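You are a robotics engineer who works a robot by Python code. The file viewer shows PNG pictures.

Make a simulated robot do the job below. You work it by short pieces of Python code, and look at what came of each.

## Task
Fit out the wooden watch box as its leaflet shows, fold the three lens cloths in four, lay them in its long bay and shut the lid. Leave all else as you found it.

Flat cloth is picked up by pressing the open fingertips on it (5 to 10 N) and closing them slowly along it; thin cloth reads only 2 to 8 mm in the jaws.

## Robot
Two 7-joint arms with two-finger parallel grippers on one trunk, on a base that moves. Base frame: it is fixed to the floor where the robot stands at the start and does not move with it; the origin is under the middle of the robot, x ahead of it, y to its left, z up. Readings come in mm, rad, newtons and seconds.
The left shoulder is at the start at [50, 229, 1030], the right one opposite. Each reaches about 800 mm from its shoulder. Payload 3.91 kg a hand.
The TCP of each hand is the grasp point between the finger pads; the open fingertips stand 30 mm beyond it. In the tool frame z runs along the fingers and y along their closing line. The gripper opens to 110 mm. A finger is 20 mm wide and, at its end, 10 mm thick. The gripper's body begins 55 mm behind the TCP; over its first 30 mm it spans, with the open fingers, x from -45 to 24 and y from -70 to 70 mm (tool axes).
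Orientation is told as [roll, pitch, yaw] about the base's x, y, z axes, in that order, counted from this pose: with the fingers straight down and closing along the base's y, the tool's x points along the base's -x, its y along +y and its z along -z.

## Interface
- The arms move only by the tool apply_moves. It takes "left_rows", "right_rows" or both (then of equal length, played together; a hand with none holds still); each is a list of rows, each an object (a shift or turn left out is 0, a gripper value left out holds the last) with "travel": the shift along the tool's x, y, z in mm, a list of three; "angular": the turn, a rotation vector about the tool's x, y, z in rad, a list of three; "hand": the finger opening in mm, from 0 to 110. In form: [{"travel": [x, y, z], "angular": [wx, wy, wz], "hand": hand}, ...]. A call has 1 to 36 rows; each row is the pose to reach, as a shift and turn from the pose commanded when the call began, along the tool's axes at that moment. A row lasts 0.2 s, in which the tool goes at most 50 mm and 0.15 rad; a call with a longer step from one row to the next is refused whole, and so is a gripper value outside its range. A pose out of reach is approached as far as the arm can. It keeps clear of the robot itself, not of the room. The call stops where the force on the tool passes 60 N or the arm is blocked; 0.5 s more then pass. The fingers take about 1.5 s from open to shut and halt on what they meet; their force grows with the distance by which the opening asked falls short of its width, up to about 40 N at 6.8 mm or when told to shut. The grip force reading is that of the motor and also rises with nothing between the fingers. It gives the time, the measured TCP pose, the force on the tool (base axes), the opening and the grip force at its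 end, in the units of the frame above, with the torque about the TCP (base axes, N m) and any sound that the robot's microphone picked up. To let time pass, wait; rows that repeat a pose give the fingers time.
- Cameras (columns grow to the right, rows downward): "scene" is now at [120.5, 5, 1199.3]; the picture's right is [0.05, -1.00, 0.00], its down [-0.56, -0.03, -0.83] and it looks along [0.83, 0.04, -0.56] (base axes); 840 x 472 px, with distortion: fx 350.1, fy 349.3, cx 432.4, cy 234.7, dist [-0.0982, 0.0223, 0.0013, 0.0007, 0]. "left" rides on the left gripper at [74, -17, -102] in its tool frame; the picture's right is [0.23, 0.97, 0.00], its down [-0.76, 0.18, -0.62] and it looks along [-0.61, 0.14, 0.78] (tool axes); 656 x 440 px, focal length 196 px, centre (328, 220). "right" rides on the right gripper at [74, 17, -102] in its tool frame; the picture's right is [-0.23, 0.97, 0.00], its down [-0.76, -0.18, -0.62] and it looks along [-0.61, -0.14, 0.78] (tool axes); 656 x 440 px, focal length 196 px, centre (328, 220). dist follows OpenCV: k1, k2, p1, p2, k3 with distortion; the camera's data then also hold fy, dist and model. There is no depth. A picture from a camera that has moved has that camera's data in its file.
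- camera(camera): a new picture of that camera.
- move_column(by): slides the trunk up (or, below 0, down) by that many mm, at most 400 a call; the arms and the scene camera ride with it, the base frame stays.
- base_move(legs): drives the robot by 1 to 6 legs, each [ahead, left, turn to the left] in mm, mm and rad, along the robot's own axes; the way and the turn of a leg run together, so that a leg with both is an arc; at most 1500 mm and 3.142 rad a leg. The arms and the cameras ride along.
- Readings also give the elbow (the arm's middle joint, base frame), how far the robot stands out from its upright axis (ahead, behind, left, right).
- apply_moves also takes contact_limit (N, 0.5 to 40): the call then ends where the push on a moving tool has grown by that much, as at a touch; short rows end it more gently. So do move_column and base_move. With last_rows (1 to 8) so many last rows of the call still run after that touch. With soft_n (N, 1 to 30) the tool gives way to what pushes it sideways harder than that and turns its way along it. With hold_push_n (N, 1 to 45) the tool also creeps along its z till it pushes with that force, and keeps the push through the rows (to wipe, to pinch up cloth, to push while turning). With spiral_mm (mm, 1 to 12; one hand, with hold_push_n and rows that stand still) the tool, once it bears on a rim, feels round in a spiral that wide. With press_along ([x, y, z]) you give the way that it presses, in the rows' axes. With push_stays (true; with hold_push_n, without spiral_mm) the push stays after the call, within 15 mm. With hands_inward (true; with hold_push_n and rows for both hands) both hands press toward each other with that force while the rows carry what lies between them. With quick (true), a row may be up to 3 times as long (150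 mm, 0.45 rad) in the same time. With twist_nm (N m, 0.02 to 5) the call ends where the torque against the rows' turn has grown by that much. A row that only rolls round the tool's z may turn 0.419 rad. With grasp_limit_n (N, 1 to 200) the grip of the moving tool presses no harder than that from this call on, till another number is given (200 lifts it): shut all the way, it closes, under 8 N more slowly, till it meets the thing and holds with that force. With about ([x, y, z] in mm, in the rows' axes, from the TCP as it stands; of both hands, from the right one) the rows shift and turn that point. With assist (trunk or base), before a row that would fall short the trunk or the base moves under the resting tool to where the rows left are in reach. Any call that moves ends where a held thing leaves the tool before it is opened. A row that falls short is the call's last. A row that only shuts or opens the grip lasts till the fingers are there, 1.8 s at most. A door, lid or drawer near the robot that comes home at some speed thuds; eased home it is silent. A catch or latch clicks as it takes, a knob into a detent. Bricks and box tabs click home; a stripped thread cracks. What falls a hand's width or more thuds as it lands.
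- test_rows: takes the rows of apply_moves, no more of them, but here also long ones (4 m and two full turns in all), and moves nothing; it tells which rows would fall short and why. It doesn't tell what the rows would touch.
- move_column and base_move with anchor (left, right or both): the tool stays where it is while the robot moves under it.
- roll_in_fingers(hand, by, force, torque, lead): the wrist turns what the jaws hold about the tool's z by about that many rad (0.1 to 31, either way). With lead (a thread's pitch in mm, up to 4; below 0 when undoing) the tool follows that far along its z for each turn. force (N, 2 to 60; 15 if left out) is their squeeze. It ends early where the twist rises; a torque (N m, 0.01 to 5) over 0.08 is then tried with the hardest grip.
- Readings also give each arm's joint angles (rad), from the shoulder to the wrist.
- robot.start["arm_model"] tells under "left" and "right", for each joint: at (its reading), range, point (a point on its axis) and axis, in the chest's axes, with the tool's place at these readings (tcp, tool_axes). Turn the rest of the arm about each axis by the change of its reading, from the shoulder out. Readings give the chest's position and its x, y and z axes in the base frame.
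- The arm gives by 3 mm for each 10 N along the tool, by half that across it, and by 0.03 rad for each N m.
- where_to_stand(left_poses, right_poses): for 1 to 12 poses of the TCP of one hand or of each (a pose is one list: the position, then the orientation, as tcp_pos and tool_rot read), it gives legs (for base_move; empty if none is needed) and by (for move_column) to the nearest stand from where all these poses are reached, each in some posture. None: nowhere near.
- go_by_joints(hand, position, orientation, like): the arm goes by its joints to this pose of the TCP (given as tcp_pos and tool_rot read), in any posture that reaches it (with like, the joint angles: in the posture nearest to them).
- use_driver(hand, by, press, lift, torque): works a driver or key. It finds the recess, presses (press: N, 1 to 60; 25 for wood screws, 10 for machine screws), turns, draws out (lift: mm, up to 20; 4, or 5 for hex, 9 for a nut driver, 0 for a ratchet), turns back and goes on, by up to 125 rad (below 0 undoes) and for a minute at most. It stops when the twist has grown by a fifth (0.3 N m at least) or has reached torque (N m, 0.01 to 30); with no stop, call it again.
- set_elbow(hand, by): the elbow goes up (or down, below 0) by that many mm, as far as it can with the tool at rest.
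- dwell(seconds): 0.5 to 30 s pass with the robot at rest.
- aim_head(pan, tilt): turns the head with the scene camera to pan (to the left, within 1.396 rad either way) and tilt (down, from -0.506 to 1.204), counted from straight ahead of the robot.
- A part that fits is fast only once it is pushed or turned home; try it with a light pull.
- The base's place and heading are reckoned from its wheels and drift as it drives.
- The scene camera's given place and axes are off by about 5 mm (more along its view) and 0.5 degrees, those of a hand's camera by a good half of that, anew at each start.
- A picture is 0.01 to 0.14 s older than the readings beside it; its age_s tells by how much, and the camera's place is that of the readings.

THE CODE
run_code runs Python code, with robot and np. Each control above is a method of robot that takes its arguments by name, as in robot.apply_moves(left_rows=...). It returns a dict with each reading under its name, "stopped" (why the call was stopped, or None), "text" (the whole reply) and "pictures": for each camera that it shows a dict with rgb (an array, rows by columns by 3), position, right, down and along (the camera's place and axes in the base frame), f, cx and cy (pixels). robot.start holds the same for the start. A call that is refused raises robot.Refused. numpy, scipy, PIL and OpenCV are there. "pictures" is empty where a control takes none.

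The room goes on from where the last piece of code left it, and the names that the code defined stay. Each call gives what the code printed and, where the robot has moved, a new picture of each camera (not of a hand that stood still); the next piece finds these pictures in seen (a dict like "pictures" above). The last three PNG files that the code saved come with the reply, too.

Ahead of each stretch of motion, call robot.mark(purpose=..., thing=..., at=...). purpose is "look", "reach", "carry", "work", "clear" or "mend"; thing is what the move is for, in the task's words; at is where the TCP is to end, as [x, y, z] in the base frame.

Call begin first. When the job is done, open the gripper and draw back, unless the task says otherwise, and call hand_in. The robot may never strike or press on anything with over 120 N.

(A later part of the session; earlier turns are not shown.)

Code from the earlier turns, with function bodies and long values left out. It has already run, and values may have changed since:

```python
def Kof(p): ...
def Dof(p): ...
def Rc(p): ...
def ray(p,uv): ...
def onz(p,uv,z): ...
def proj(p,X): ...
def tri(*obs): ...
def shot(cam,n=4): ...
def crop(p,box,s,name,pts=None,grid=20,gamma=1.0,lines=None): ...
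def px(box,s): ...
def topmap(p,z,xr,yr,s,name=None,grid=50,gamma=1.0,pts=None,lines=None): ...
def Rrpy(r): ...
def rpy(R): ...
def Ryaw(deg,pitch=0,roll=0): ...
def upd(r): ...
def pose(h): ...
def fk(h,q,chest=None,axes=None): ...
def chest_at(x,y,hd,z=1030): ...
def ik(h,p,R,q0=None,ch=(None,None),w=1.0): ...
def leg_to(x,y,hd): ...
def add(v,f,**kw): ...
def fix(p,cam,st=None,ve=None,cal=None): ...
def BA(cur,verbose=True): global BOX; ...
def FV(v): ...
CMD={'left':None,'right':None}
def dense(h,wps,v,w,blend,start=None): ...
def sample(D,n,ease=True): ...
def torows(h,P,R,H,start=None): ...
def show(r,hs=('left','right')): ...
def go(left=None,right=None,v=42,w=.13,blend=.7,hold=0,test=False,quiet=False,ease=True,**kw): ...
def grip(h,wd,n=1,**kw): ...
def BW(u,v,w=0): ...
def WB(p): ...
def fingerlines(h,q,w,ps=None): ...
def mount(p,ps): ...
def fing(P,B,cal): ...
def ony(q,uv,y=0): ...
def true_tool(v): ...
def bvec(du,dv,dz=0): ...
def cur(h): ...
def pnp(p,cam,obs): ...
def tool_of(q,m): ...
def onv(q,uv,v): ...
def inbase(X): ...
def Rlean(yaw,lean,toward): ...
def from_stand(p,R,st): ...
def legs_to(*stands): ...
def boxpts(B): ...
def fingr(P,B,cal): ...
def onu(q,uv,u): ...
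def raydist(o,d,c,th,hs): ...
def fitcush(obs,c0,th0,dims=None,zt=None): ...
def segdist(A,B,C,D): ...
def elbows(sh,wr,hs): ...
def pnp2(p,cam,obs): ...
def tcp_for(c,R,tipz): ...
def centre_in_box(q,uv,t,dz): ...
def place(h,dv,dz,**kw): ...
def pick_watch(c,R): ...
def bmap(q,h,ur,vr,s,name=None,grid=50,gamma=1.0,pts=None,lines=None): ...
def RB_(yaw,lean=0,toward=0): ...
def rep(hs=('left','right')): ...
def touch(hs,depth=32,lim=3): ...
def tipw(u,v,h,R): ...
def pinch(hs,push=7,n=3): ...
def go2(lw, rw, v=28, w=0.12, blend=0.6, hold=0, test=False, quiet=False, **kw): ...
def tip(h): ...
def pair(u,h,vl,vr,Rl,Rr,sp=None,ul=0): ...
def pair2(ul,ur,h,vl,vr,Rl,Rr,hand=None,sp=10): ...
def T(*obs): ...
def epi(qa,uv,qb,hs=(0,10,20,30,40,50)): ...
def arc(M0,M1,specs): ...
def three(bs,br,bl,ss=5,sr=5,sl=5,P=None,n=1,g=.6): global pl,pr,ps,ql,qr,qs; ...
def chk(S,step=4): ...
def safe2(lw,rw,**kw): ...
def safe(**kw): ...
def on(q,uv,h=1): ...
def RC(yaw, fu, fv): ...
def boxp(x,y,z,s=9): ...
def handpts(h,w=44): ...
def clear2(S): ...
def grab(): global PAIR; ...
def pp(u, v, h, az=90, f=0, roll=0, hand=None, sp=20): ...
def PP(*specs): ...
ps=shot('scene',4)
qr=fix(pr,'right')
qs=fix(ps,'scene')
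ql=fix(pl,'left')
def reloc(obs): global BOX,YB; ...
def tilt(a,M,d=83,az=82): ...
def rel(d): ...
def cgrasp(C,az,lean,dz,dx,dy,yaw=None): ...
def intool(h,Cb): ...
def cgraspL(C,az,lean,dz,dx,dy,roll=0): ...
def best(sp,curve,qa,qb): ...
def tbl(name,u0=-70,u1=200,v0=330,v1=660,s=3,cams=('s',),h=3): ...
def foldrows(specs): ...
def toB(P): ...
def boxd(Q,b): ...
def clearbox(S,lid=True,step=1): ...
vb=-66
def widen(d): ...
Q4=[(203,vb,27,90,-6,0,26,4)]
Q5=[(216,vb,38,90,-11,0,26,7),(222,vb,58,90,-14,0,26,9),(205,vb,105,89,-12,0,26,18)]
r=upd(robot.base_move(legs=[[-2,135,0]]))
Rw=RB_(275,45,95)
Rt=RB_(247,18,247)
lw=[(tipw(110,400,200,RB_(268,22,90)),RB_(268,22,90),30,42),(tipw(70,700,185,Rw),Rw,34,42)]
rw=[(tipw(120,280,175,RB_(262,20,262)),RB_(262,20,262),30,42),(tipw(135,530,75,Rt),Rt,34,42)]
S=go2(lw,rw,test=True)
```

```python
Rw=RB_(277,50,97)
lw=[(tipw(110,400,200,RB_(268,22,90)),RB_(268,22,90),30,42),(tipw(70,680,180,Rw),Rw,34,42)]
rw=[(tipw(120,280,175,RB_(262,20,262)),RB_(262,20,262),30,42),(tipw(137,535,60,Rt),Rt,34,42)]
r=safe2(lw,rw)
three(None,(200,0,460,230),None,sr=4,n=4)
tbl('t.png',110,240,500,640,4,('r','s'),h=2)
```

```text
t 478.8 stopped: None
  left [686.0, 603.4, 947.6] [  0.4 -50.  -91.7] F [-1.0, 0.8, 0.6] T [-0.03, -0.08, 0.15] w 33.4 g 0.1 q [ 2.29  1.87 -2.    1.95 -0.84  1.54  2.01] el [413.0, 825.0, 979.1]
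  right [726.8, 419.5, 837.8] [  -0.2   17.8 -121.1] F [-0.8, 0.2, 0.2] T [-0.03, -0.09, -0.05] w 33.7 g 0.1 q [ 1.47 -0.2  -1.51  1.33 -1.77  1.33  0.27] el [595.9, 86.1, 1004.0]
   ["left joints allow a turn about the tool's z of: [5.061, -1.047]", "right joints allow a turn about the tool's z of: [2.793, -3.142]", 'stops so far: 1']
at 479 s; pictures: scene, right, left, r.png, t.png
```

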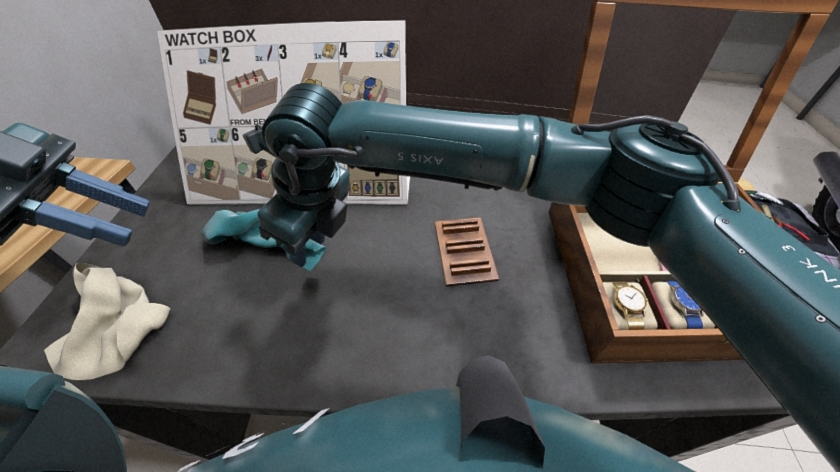

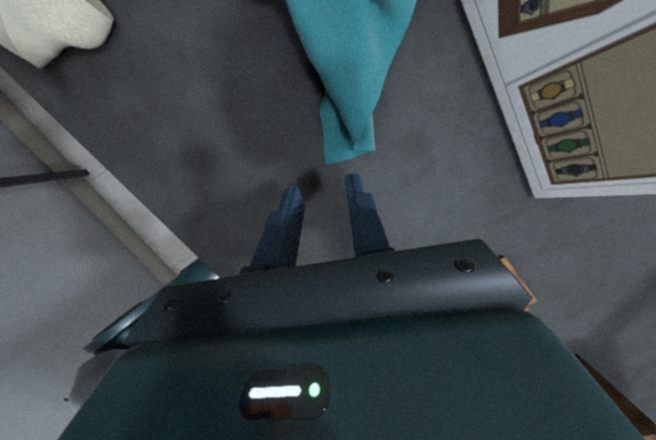

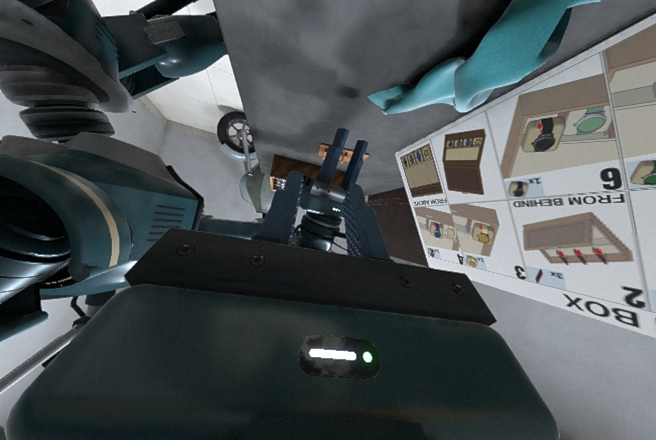

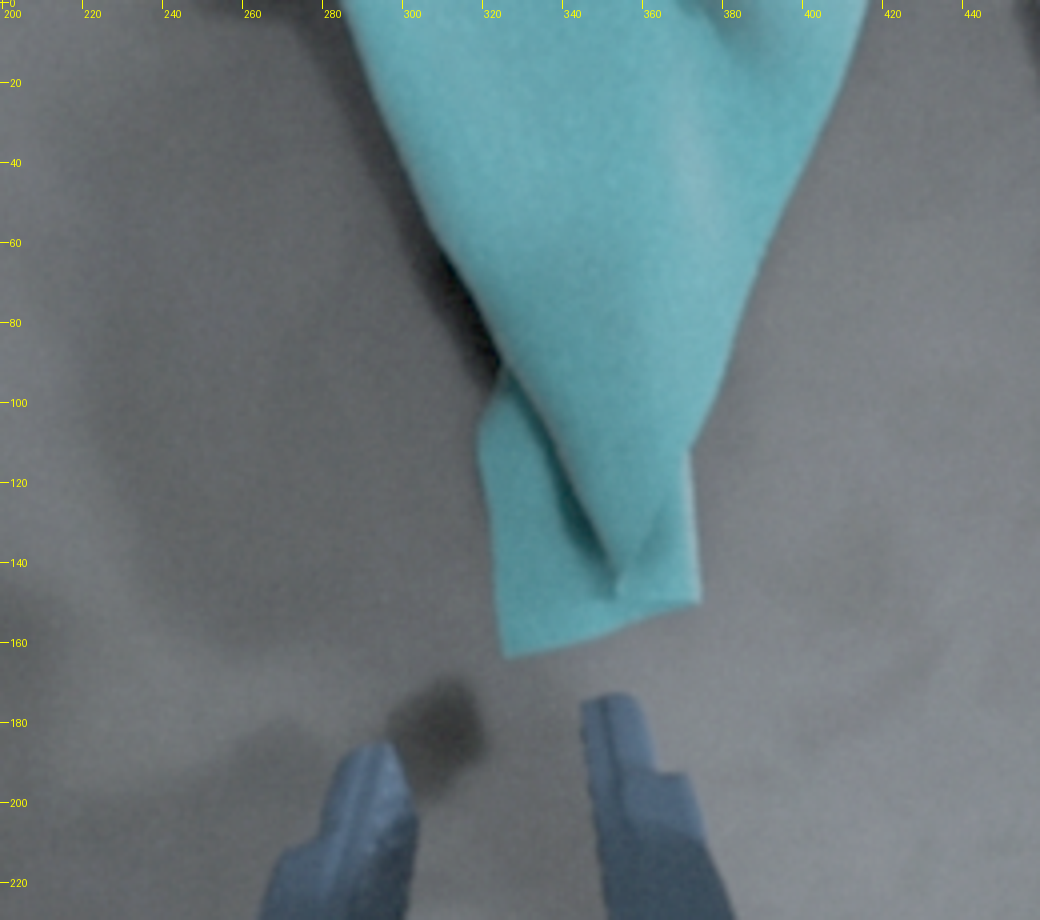

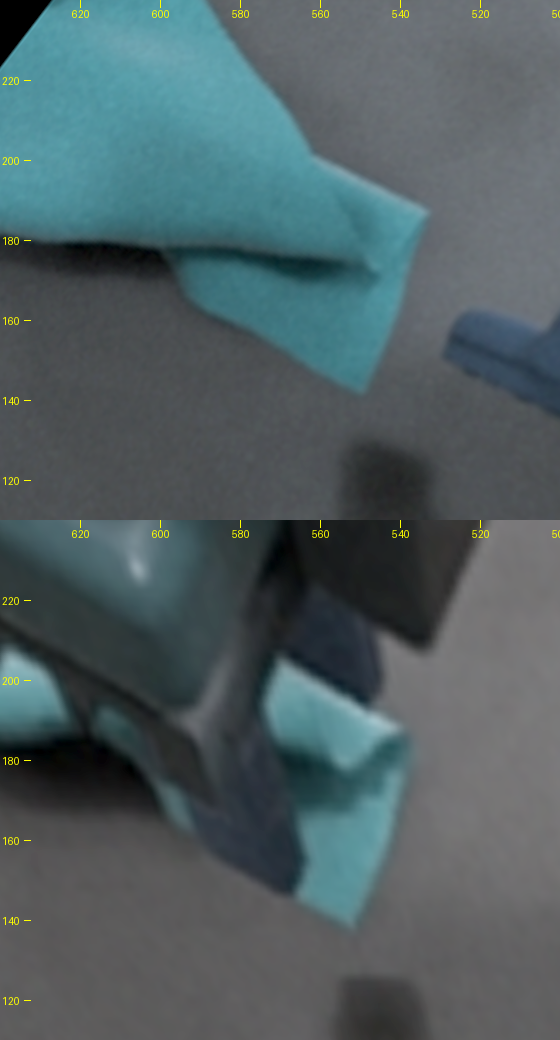

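```python
Rt=RB_(242,8,242)
robot.mark(purpose='reach',thing='teal lens cloth',at=list(tipw(158.7,555.4,2,Rt)))
r=safe(right=[(tipw(157,553,28,Rt),Rt,30,16),(tipw(158.7,555.4,12,Rt),Rt,30,9)],quiet=True)
touch(['right'],depth=16,lim=3)
three(None,(260,100,400,240),None,sr=7,n=4)
```

```text
NOT RUN 6 rows; right hand would fall short: row 4, 5, 6 (row 4: joint 2 at its end (1 is at the shoulder); short by 6.0 mm and 0.017 rad; no clear posture reaches the last pose from here; it does with the base 100.0 mm ahead and 0.0 to the left; it does with the tool turned by [0.262, 0.035, 0.017] rad about the base axes; with assist the robot looks for a place from which the rows are in reach)

touch: None
right box [134.1 527.3  72.7] yaw 247.0 w 33.7 F [0.1, 0.0, -0.1] el [ 51. 179. 247.]
at 480 s; pictures: scene, right, r.png
```

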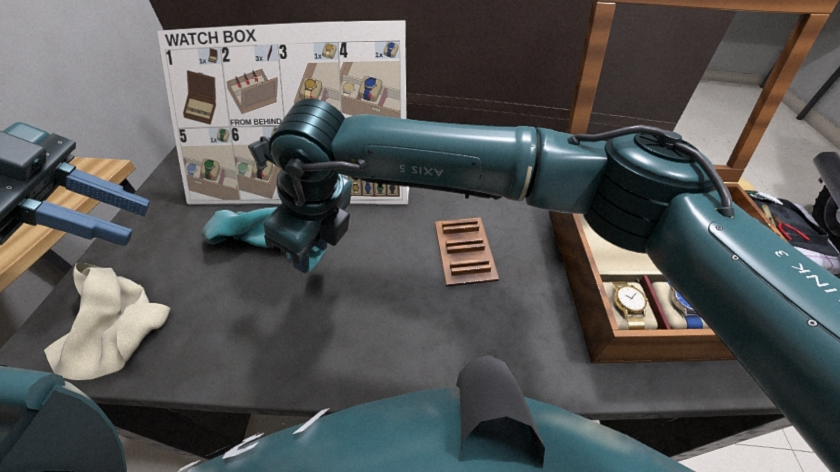

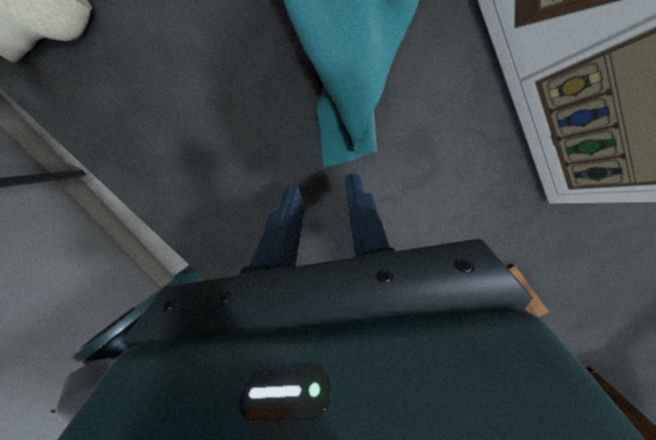

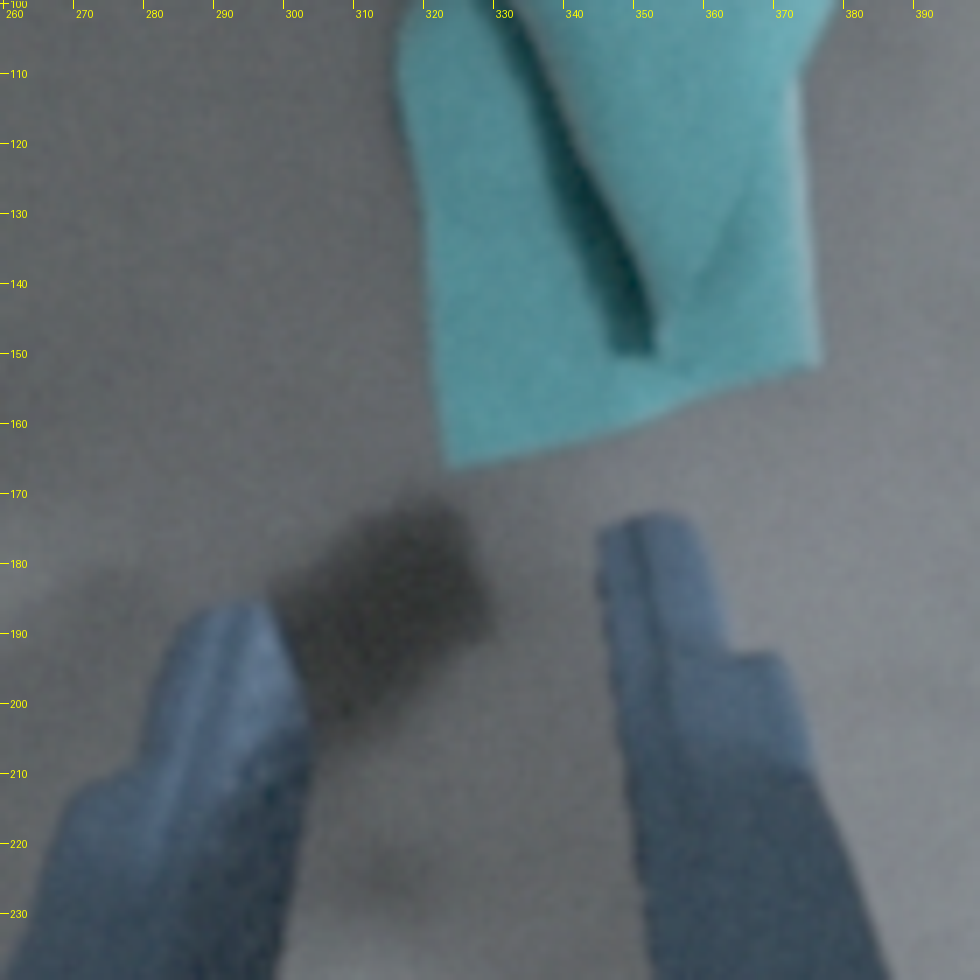

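```python
c=on(qr,(323.3,166.3),2);e2=on(qr,(316.5,110),2);print(c,e2,np.degrees(np.arctan2(*(e2-c)[[1,0]])))
a=np.radians(62);d2=np.array([np.cos(a),np.sin(a)]);d1=np.array([np.sin(a),-np.cos(a)])
g=c[:2]+15*d2+11.5*d1;print(g)
Rt=RB_(242,18,242)
r=safe(right=[(tipw(g[0]-1,g[1]-2,26,Rt),Rt,29,14),(tipw(*g,14,Rt),Rt,29,9)],quiet=True)
if r: touch(['right'],depth=16,lim=3)
three(None,(260,100,400,240),None,sr=7,n=4)
```

```text
[141.1 549.3   2. ] [163.2 589.3   2. ] 61.07934965784846
[158.296 557.145]
touch: stopped in row 4 (right hand): the force on the tool changed by as much as was asked; the commanded pose now lies on the row's line, as far along as the tool got
right box [154.1 550.   34.2] yaw 242.2 w 29.7 F [0.1, -0.4, 1.2] el [ 41. 211. 230.]
at 483 s; pictures: scene, right, r.png
```

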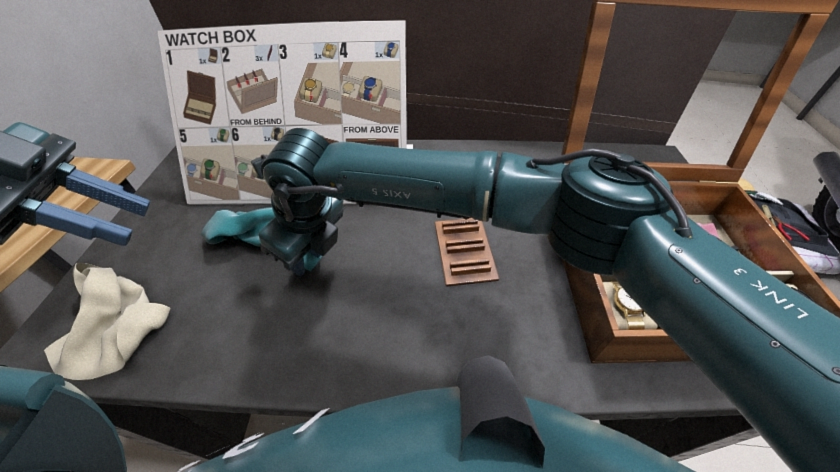

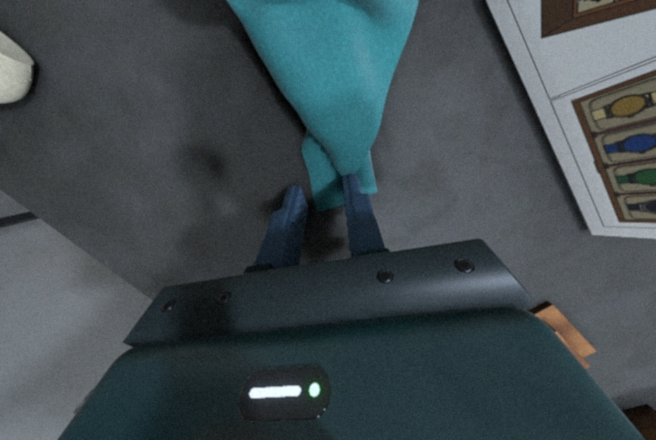

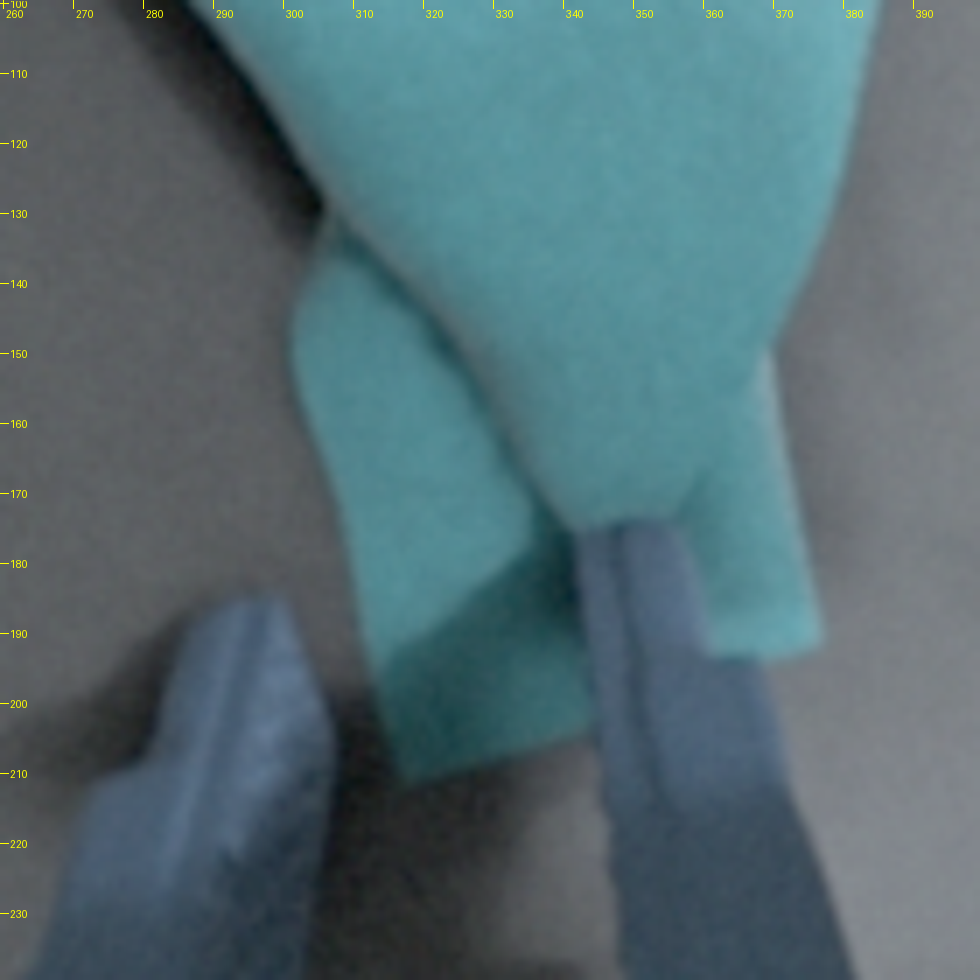

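```python
robot.mark(purpose='work',thing='teal lens cloth',at=list(pose('right')[0]))
pinch(['right'],push=7,n=4)
three((270,200,360,290),(260,100,400,240),(350,50,440,130),ss=8,sr=7,sl=8,n=4)
```

```text
t 485.3 stopped: None
  right [751.0, 439.3, 783.2] [   0.3   18.1 -126.1] F [0.6, -0.2, 6.7] T [-0.03, -0.07, -0.01] w 2.0 g 36.8 q [ 1.38 -0.31 -1.59  1.12 -1.84  1.23  0.28] el [589.9, 120.0, 978.9]
   ["right joints allow a turn about the tool's z of: [2.793, -3.316]", 'stops so far: 1']
right box [154.6 550.4  34.3] yaw 242.1 w 2.0 F [0.6, -0.2, 6.7] el [ 41. 211. 230.]
at 485 s; pictures: scene, right, s.png, r.png, l.png
```

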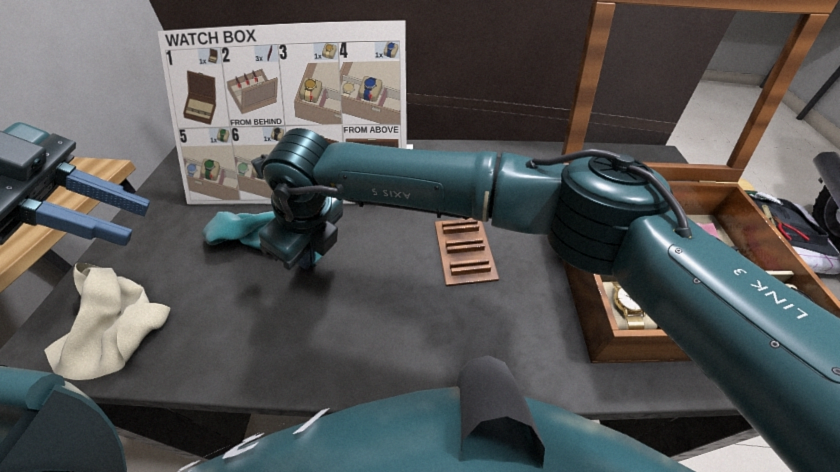

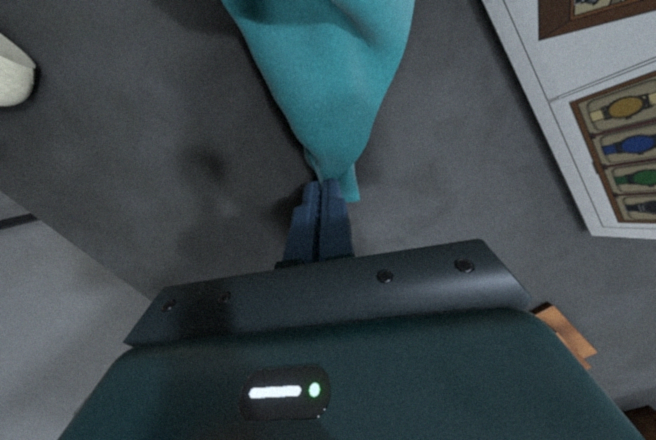

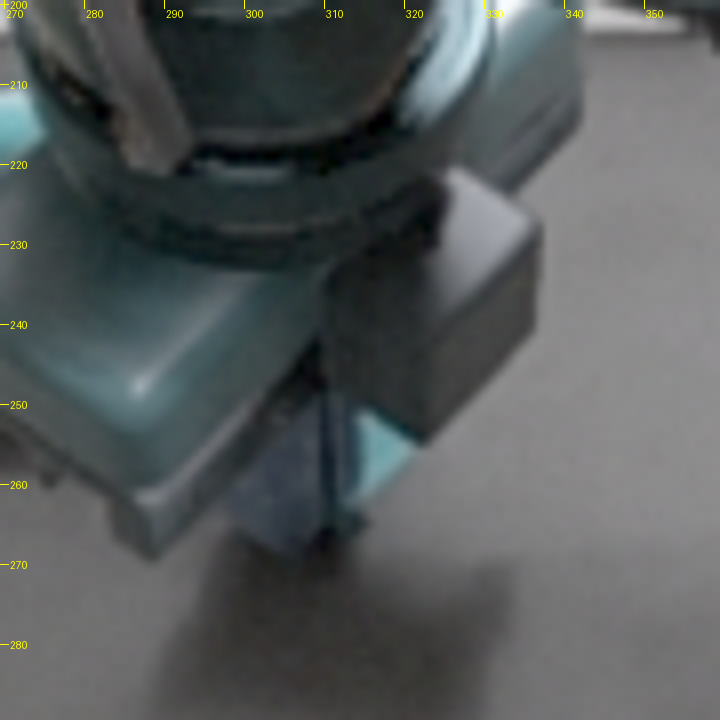

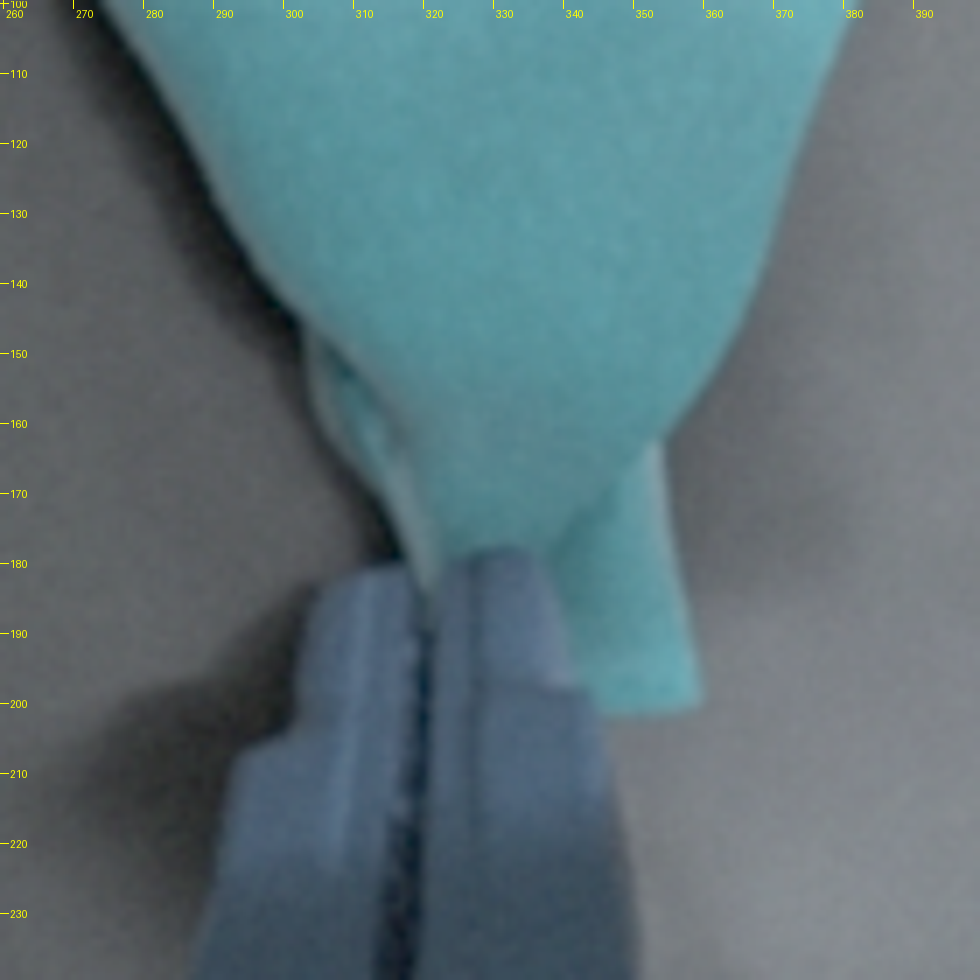

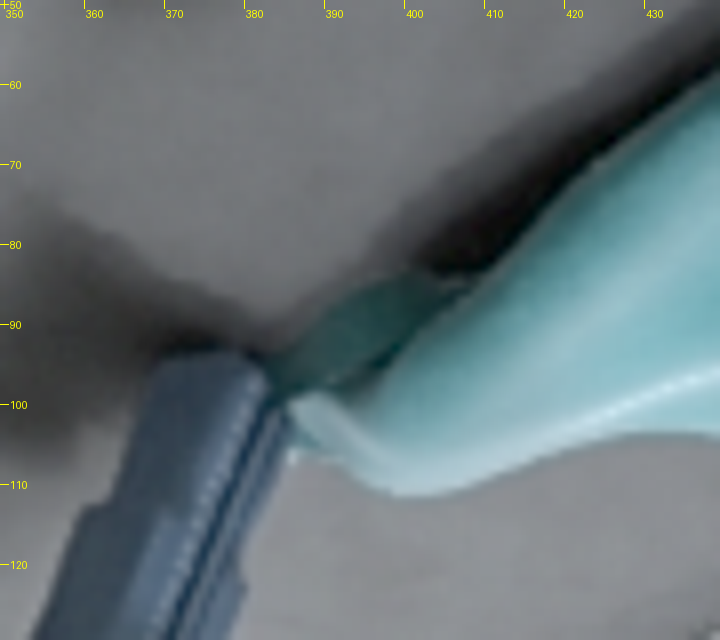

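```python
Rh=RB_(258,14,258);Rw=RB_(278,56,98)
t0=tip('right')
rw=[(tipw(t0[0],t0[1],12,Rt),Rt,0,6),(tipw(150,550,110,Rt),Rt,0,22),(tipw(132,505,250,RB_(250,18,250)),RB_(250,18,250),0,26),(tipw(120,455,352,Rh),Rh,0,22)]
robot.mark(purpose='carry',thing='teal lens cloth',at=list(rw[-1][0]))
r=safe(right=rw,hold=10)
three((170,0,450,320),(220,40,420,230),(240,40,440,250),ss=3,sr=4.5,sl=4.5)
```

```text
t 491.0 stopped: None
  right [702.3, 342.0, 1126.5] [  -0.1   13.9 -110.1] F [0.1, 0.3, 0.5] T [-0.06, 0.03, -0.04] w 2.0 g 36.8 q [ 2.02 -0.11 -1.19  1.13 -1.25  1.79 -0.05] el [565.1, 62.0, 1171.9]
   ["right joints allow a turn about the tool's z of: [3.142, -2.967]", 'stops so far: 1']
at 491 s; pictures: scene, right, s.png, r.png, l.png
```

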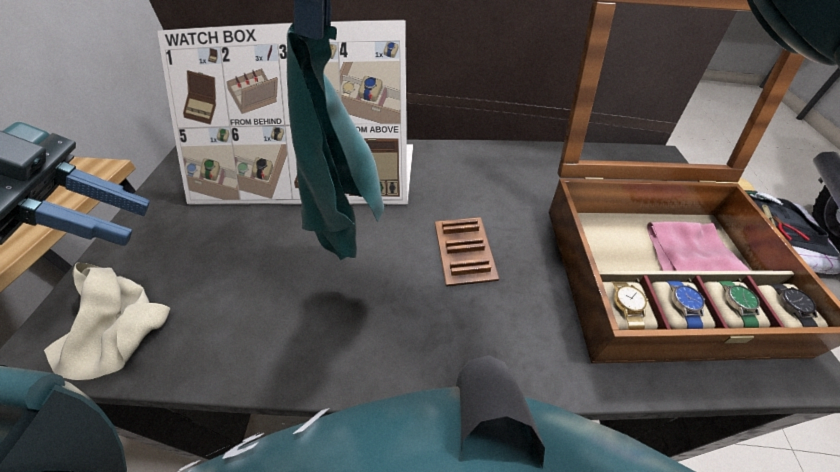

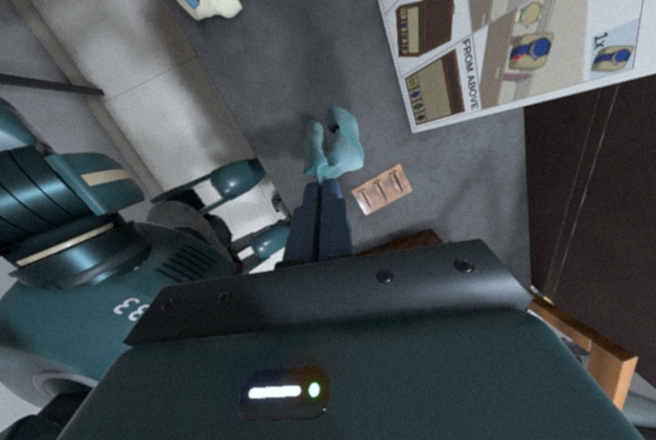

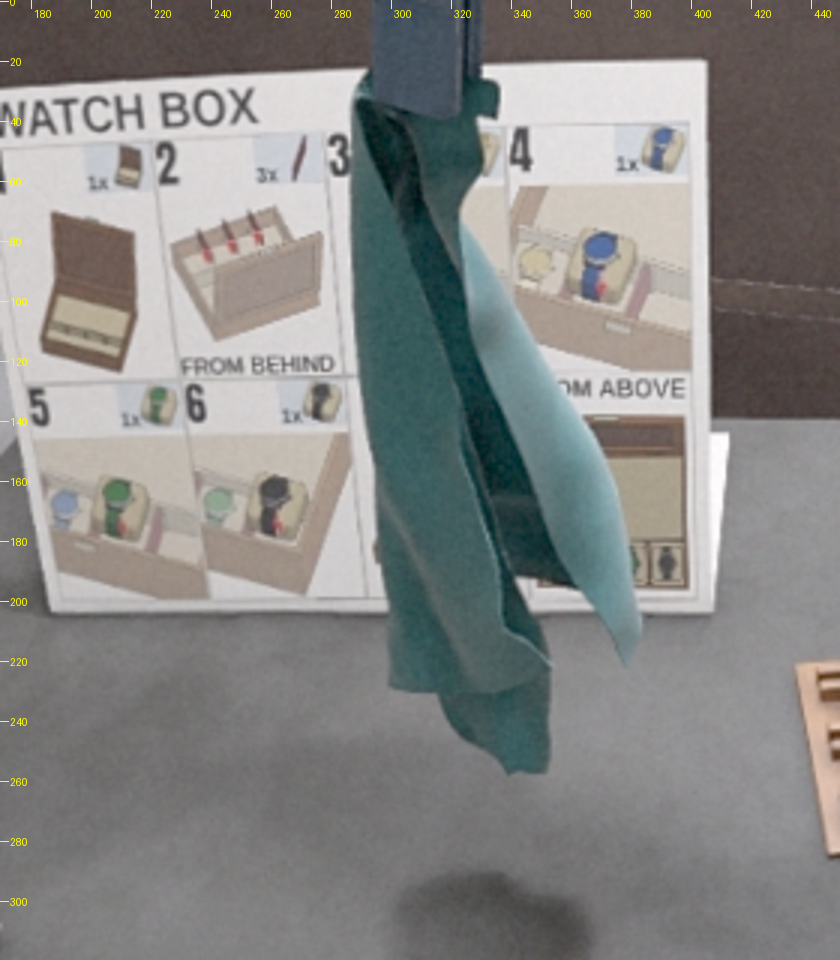

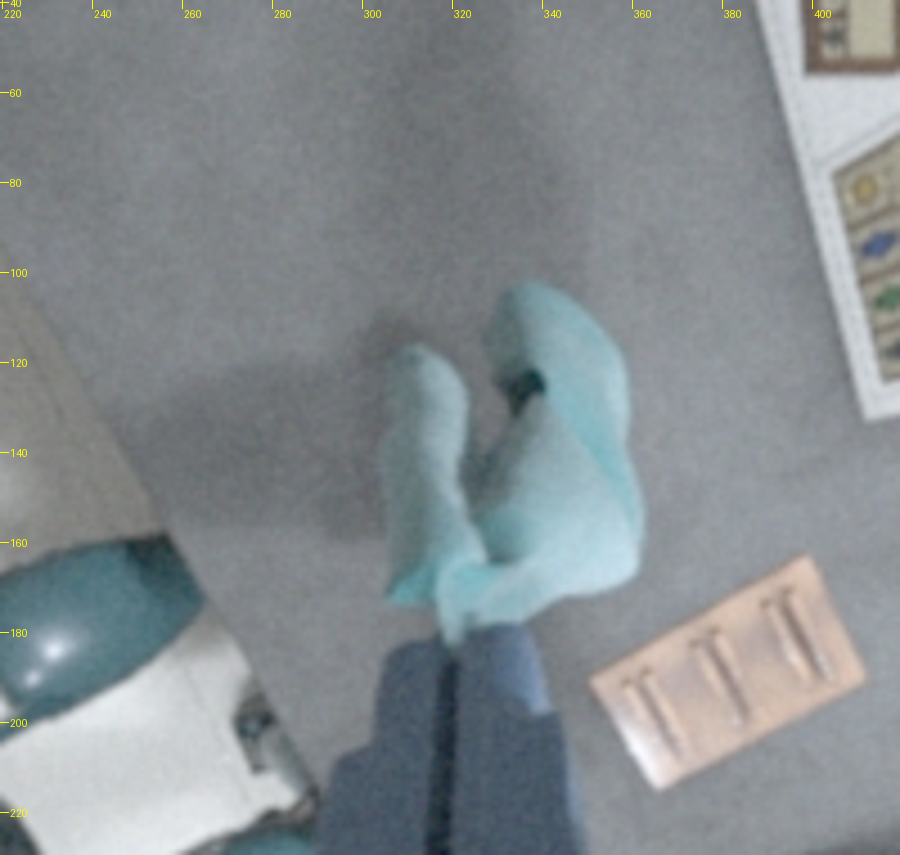

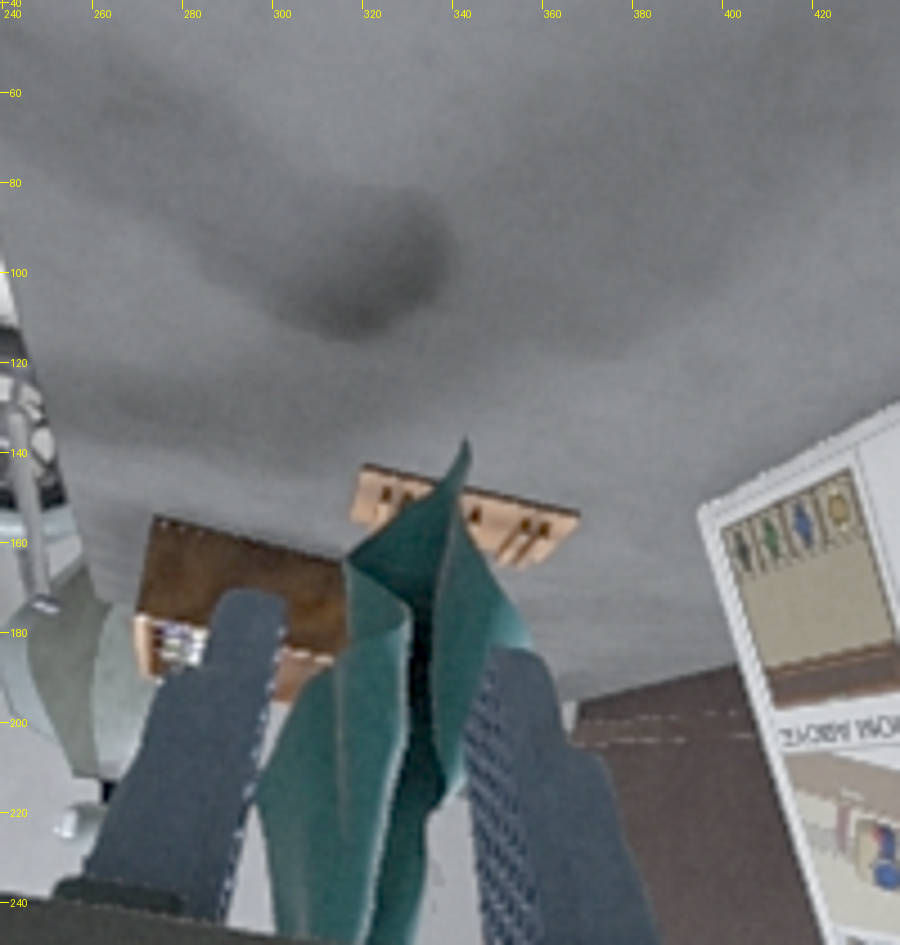

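```python
three((270,0,400,130),(285,90,375,200),(280,125,380,250),ss=7,sr=8,sl=7,n=4)
crop(ps,(280,150,400,270),8,'r.png',gamma=.5,grid=10)
for s in [(353,221),(337,208),(300,229),(378,221),(340,257),(352,257),(383,208)]:
    for l in [(296,218),(316,163),(343,137),(329,178),(357,180),(307,190),(314,187)]:
        X,e=T((qs,s),(ql,l))
        if e[0]<3: print('l',s,l,X,e)
```

```text
l (337, 208) (296, 218) [ 75.  456.4 199.5] [2.4 2.4]
l (300, 229) (329, 178) [109.7 523.1 129.4] [1.2 1.2]
l (300, 229) (307, 190) [ 82.2 508.3 155.2] [1.6 1.6]
l (300, 229) (314, 187) [ 90.9 512.7 147.8] [0.1 0.1]
l (340, 257) (316, 163) [ 92.3 477.1  96.8] [0.6 0.6]
l (340, 257) (343, 137) [130.5 494.8  45.6] [0.9 0.9]
l (352, 257) (316, 163) [ 94.9 463.3  92.8] [0. 0.]
l (352, 257) (343, 137) [135.2 479.7  38.6] [1.7 1.7]
at 494 s; pictures: s.png, l.png, r.png
```

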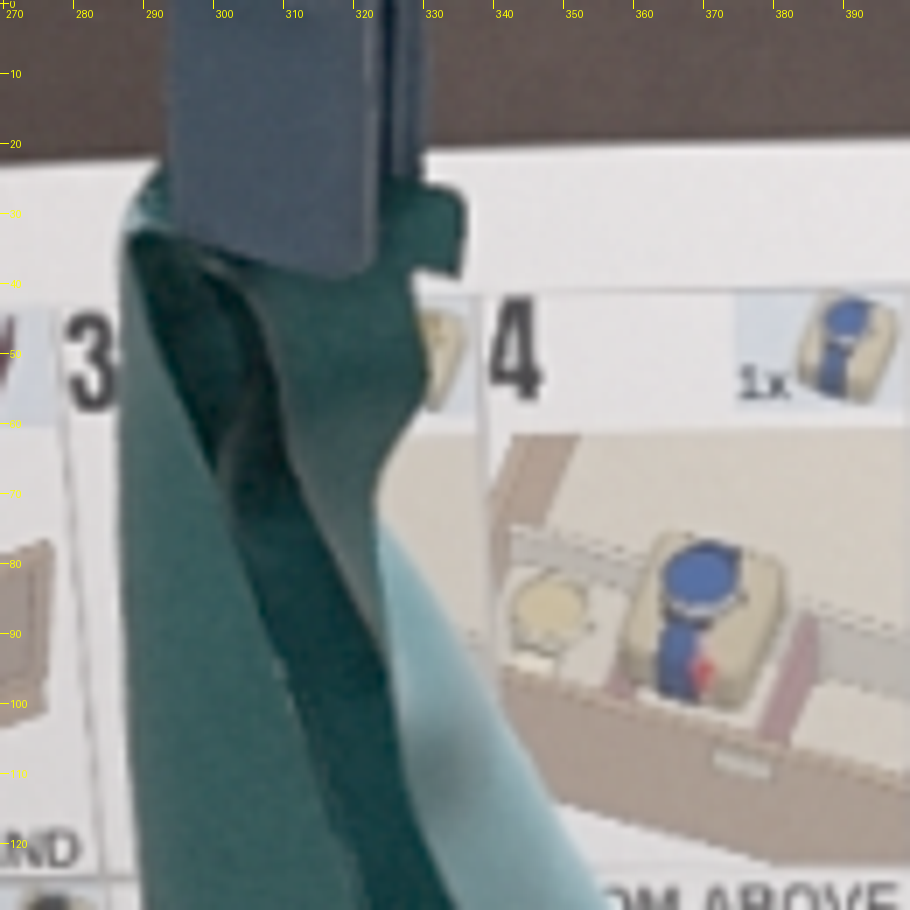

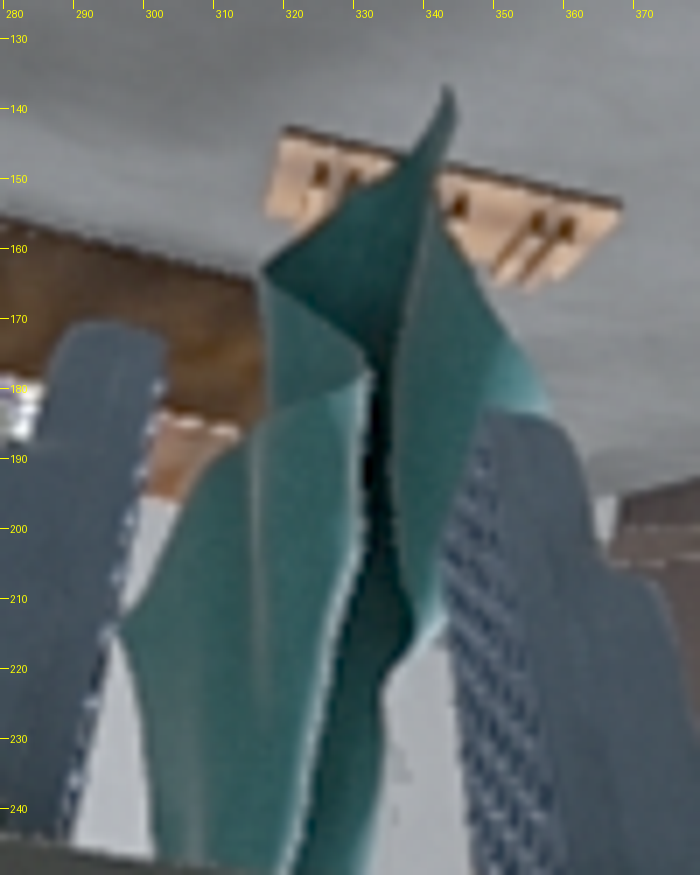

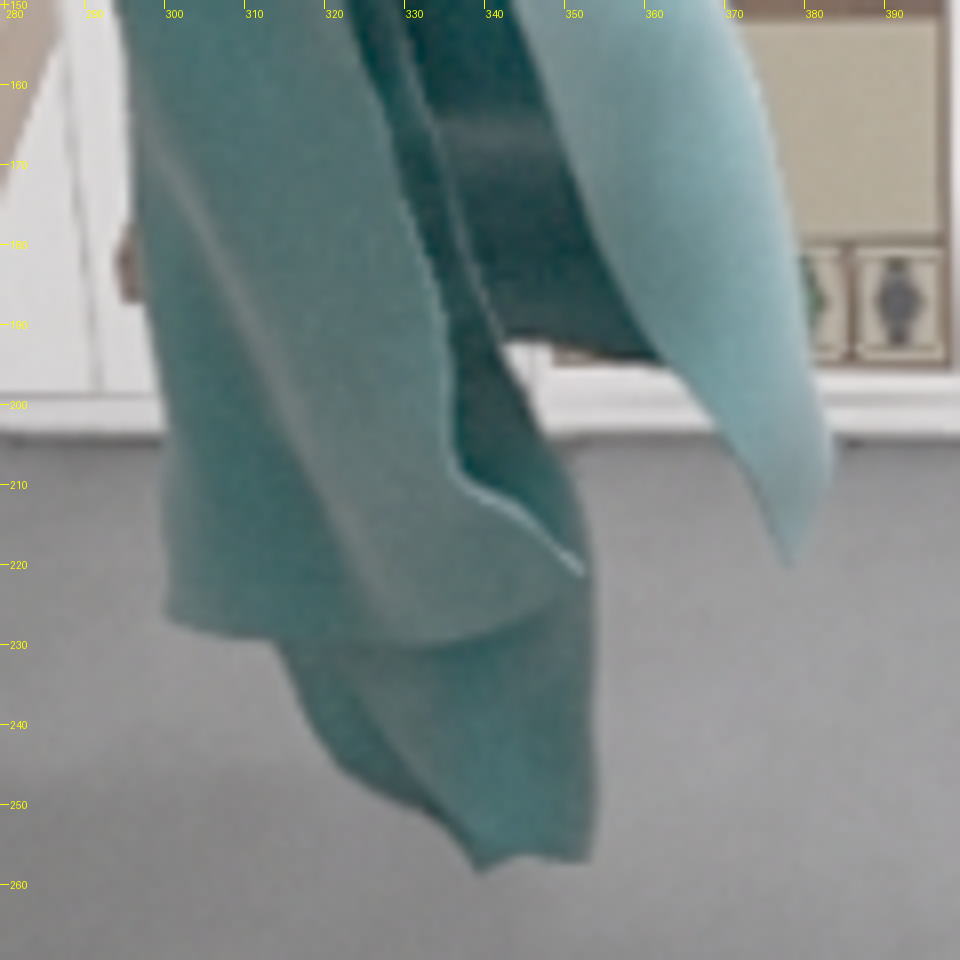

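```python
rw=[(tipw(120,455,352,RB_(y,16,258)),RB_(y,16,258),0,20) for y in (215,170,125)]
A0=np.array([140,491,175.])
p,R=cgraspL(A0,120,62,-75,-9,0)
lw=[(cur('left')[0]*(1-t)+p*t,R_,32,20) for t,R_ in ((.33,RB_(285,54,105)),(.67,RB_(293,58,113)),(1,R))]
S=go2(lw,rw,w=.13,test=True);chk(S,6);print(clear2(S))
robot.mark(purpose='reach',thing='teal lens cloth',at=list(p))
r=safe2(lw,rw,w=.13,hold=10)
three((230,80,430,280),(240,40,420,230),(260,70,420,250),ss=5,sr=4.5,sl=5.5)
```

```text
20 rows; every row is in reach
left 0 [ 71. 676. 181.] [ 2.29  1.87 -2.    1.96 -0.84  1.52  2.03] 0.0 [-235.  884.  230.]
left 6 [ 84. 631. 194.] [ 2.29  1.88 -2.01  2.11 -0.87  1.3   2.22] 0.0 [-238.  883.  227.]
left 12 [ 97. 588. 206.] [ 2.28  1.87 -2.02  2.25 -0.94  1.07  2.43] 0.0 [-235.  884.  230.]
left 18 [108. 547. 217.] [ 2.27  1.81 -2.03  2.37 -1.09  0.83  2.67] 0.0 [-222.  887.  242.]
left -1 [109. 545. 218.] [ 2.26  1.8  -2.03  2.38 -1.1   0.82  2.69] 0.0 [-221.  887.  243.]
right 0 [120. 455. 352.] [ 2.03 -0.11 -1.19  1.13 -1.25  1.79  0.02] 0.0 [ 23. 150. 426.]
right 6 [120. 455. 352.] [ 2.06 -0.07 -1.25  1.17 -1.18  1.72  0.76] 0.0 [ 20. 139. 434.]
right 12 [120. 455. 352.] [ 2.11 -0.05 -1.33  1.17 -1.11  1.67  1.48] 0.0 [ 13. 136. 446.]
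right 18 [120. 455. 352.] [ 2.17 -0.04 -1.42  1.17 -1.02  1.61  2.17] 0.0 [  4. 133. 460.]
right -1 [120. 455. 352.] [ 2.17 -0.04 -1.42  1.17 -1.01  1.61  2.22] 0.0 [  3. 133. 461.]
sep [283, 276, 269, 261, 254, 247, 240, 233, 226, 219, 212, 206, 199, 193, 186, 180, 174, 168, 164, 161]
[263, 255, 248, 241, 235, 228, 222, 215, 208, 200, 193, 185, 177, 171, 164, 158, 152, 146, 142, 139]
t 500.1 stopped: None
  left [694.5, 465.7, 980.3] [  1.  -62.  -69.4] F [-1.3, 0.5, 0.6] T [0.02, -0.05, 0.18] w 32.6 g 0.0 q [ 2.21  1.8  -1.98  2.38 -1.09  0.81  2.66] el [424.9, 826.9, 995.0]
  right [702.0, 341.8, 1126.0] [-11.6 -11.  117.9] F [-0.1, 0.2, 0.3] T [-0.04, 0.02, -0.01] w 1.8 g 36.4 q [ 2.14 -0.04 -1.4   1.17 -1.04  1.62  2.22] el [546.0, 47.9, 1204.0]
   ["left joints allow a turn about the tool's z of: [5.76, -0.349]", "right joints allow a turn about the tool's z of: [1.396, -5.236]", 'stops so far: 1']
at 500 s; pictures: scene, right, left, s.png, r.png, l.png
```

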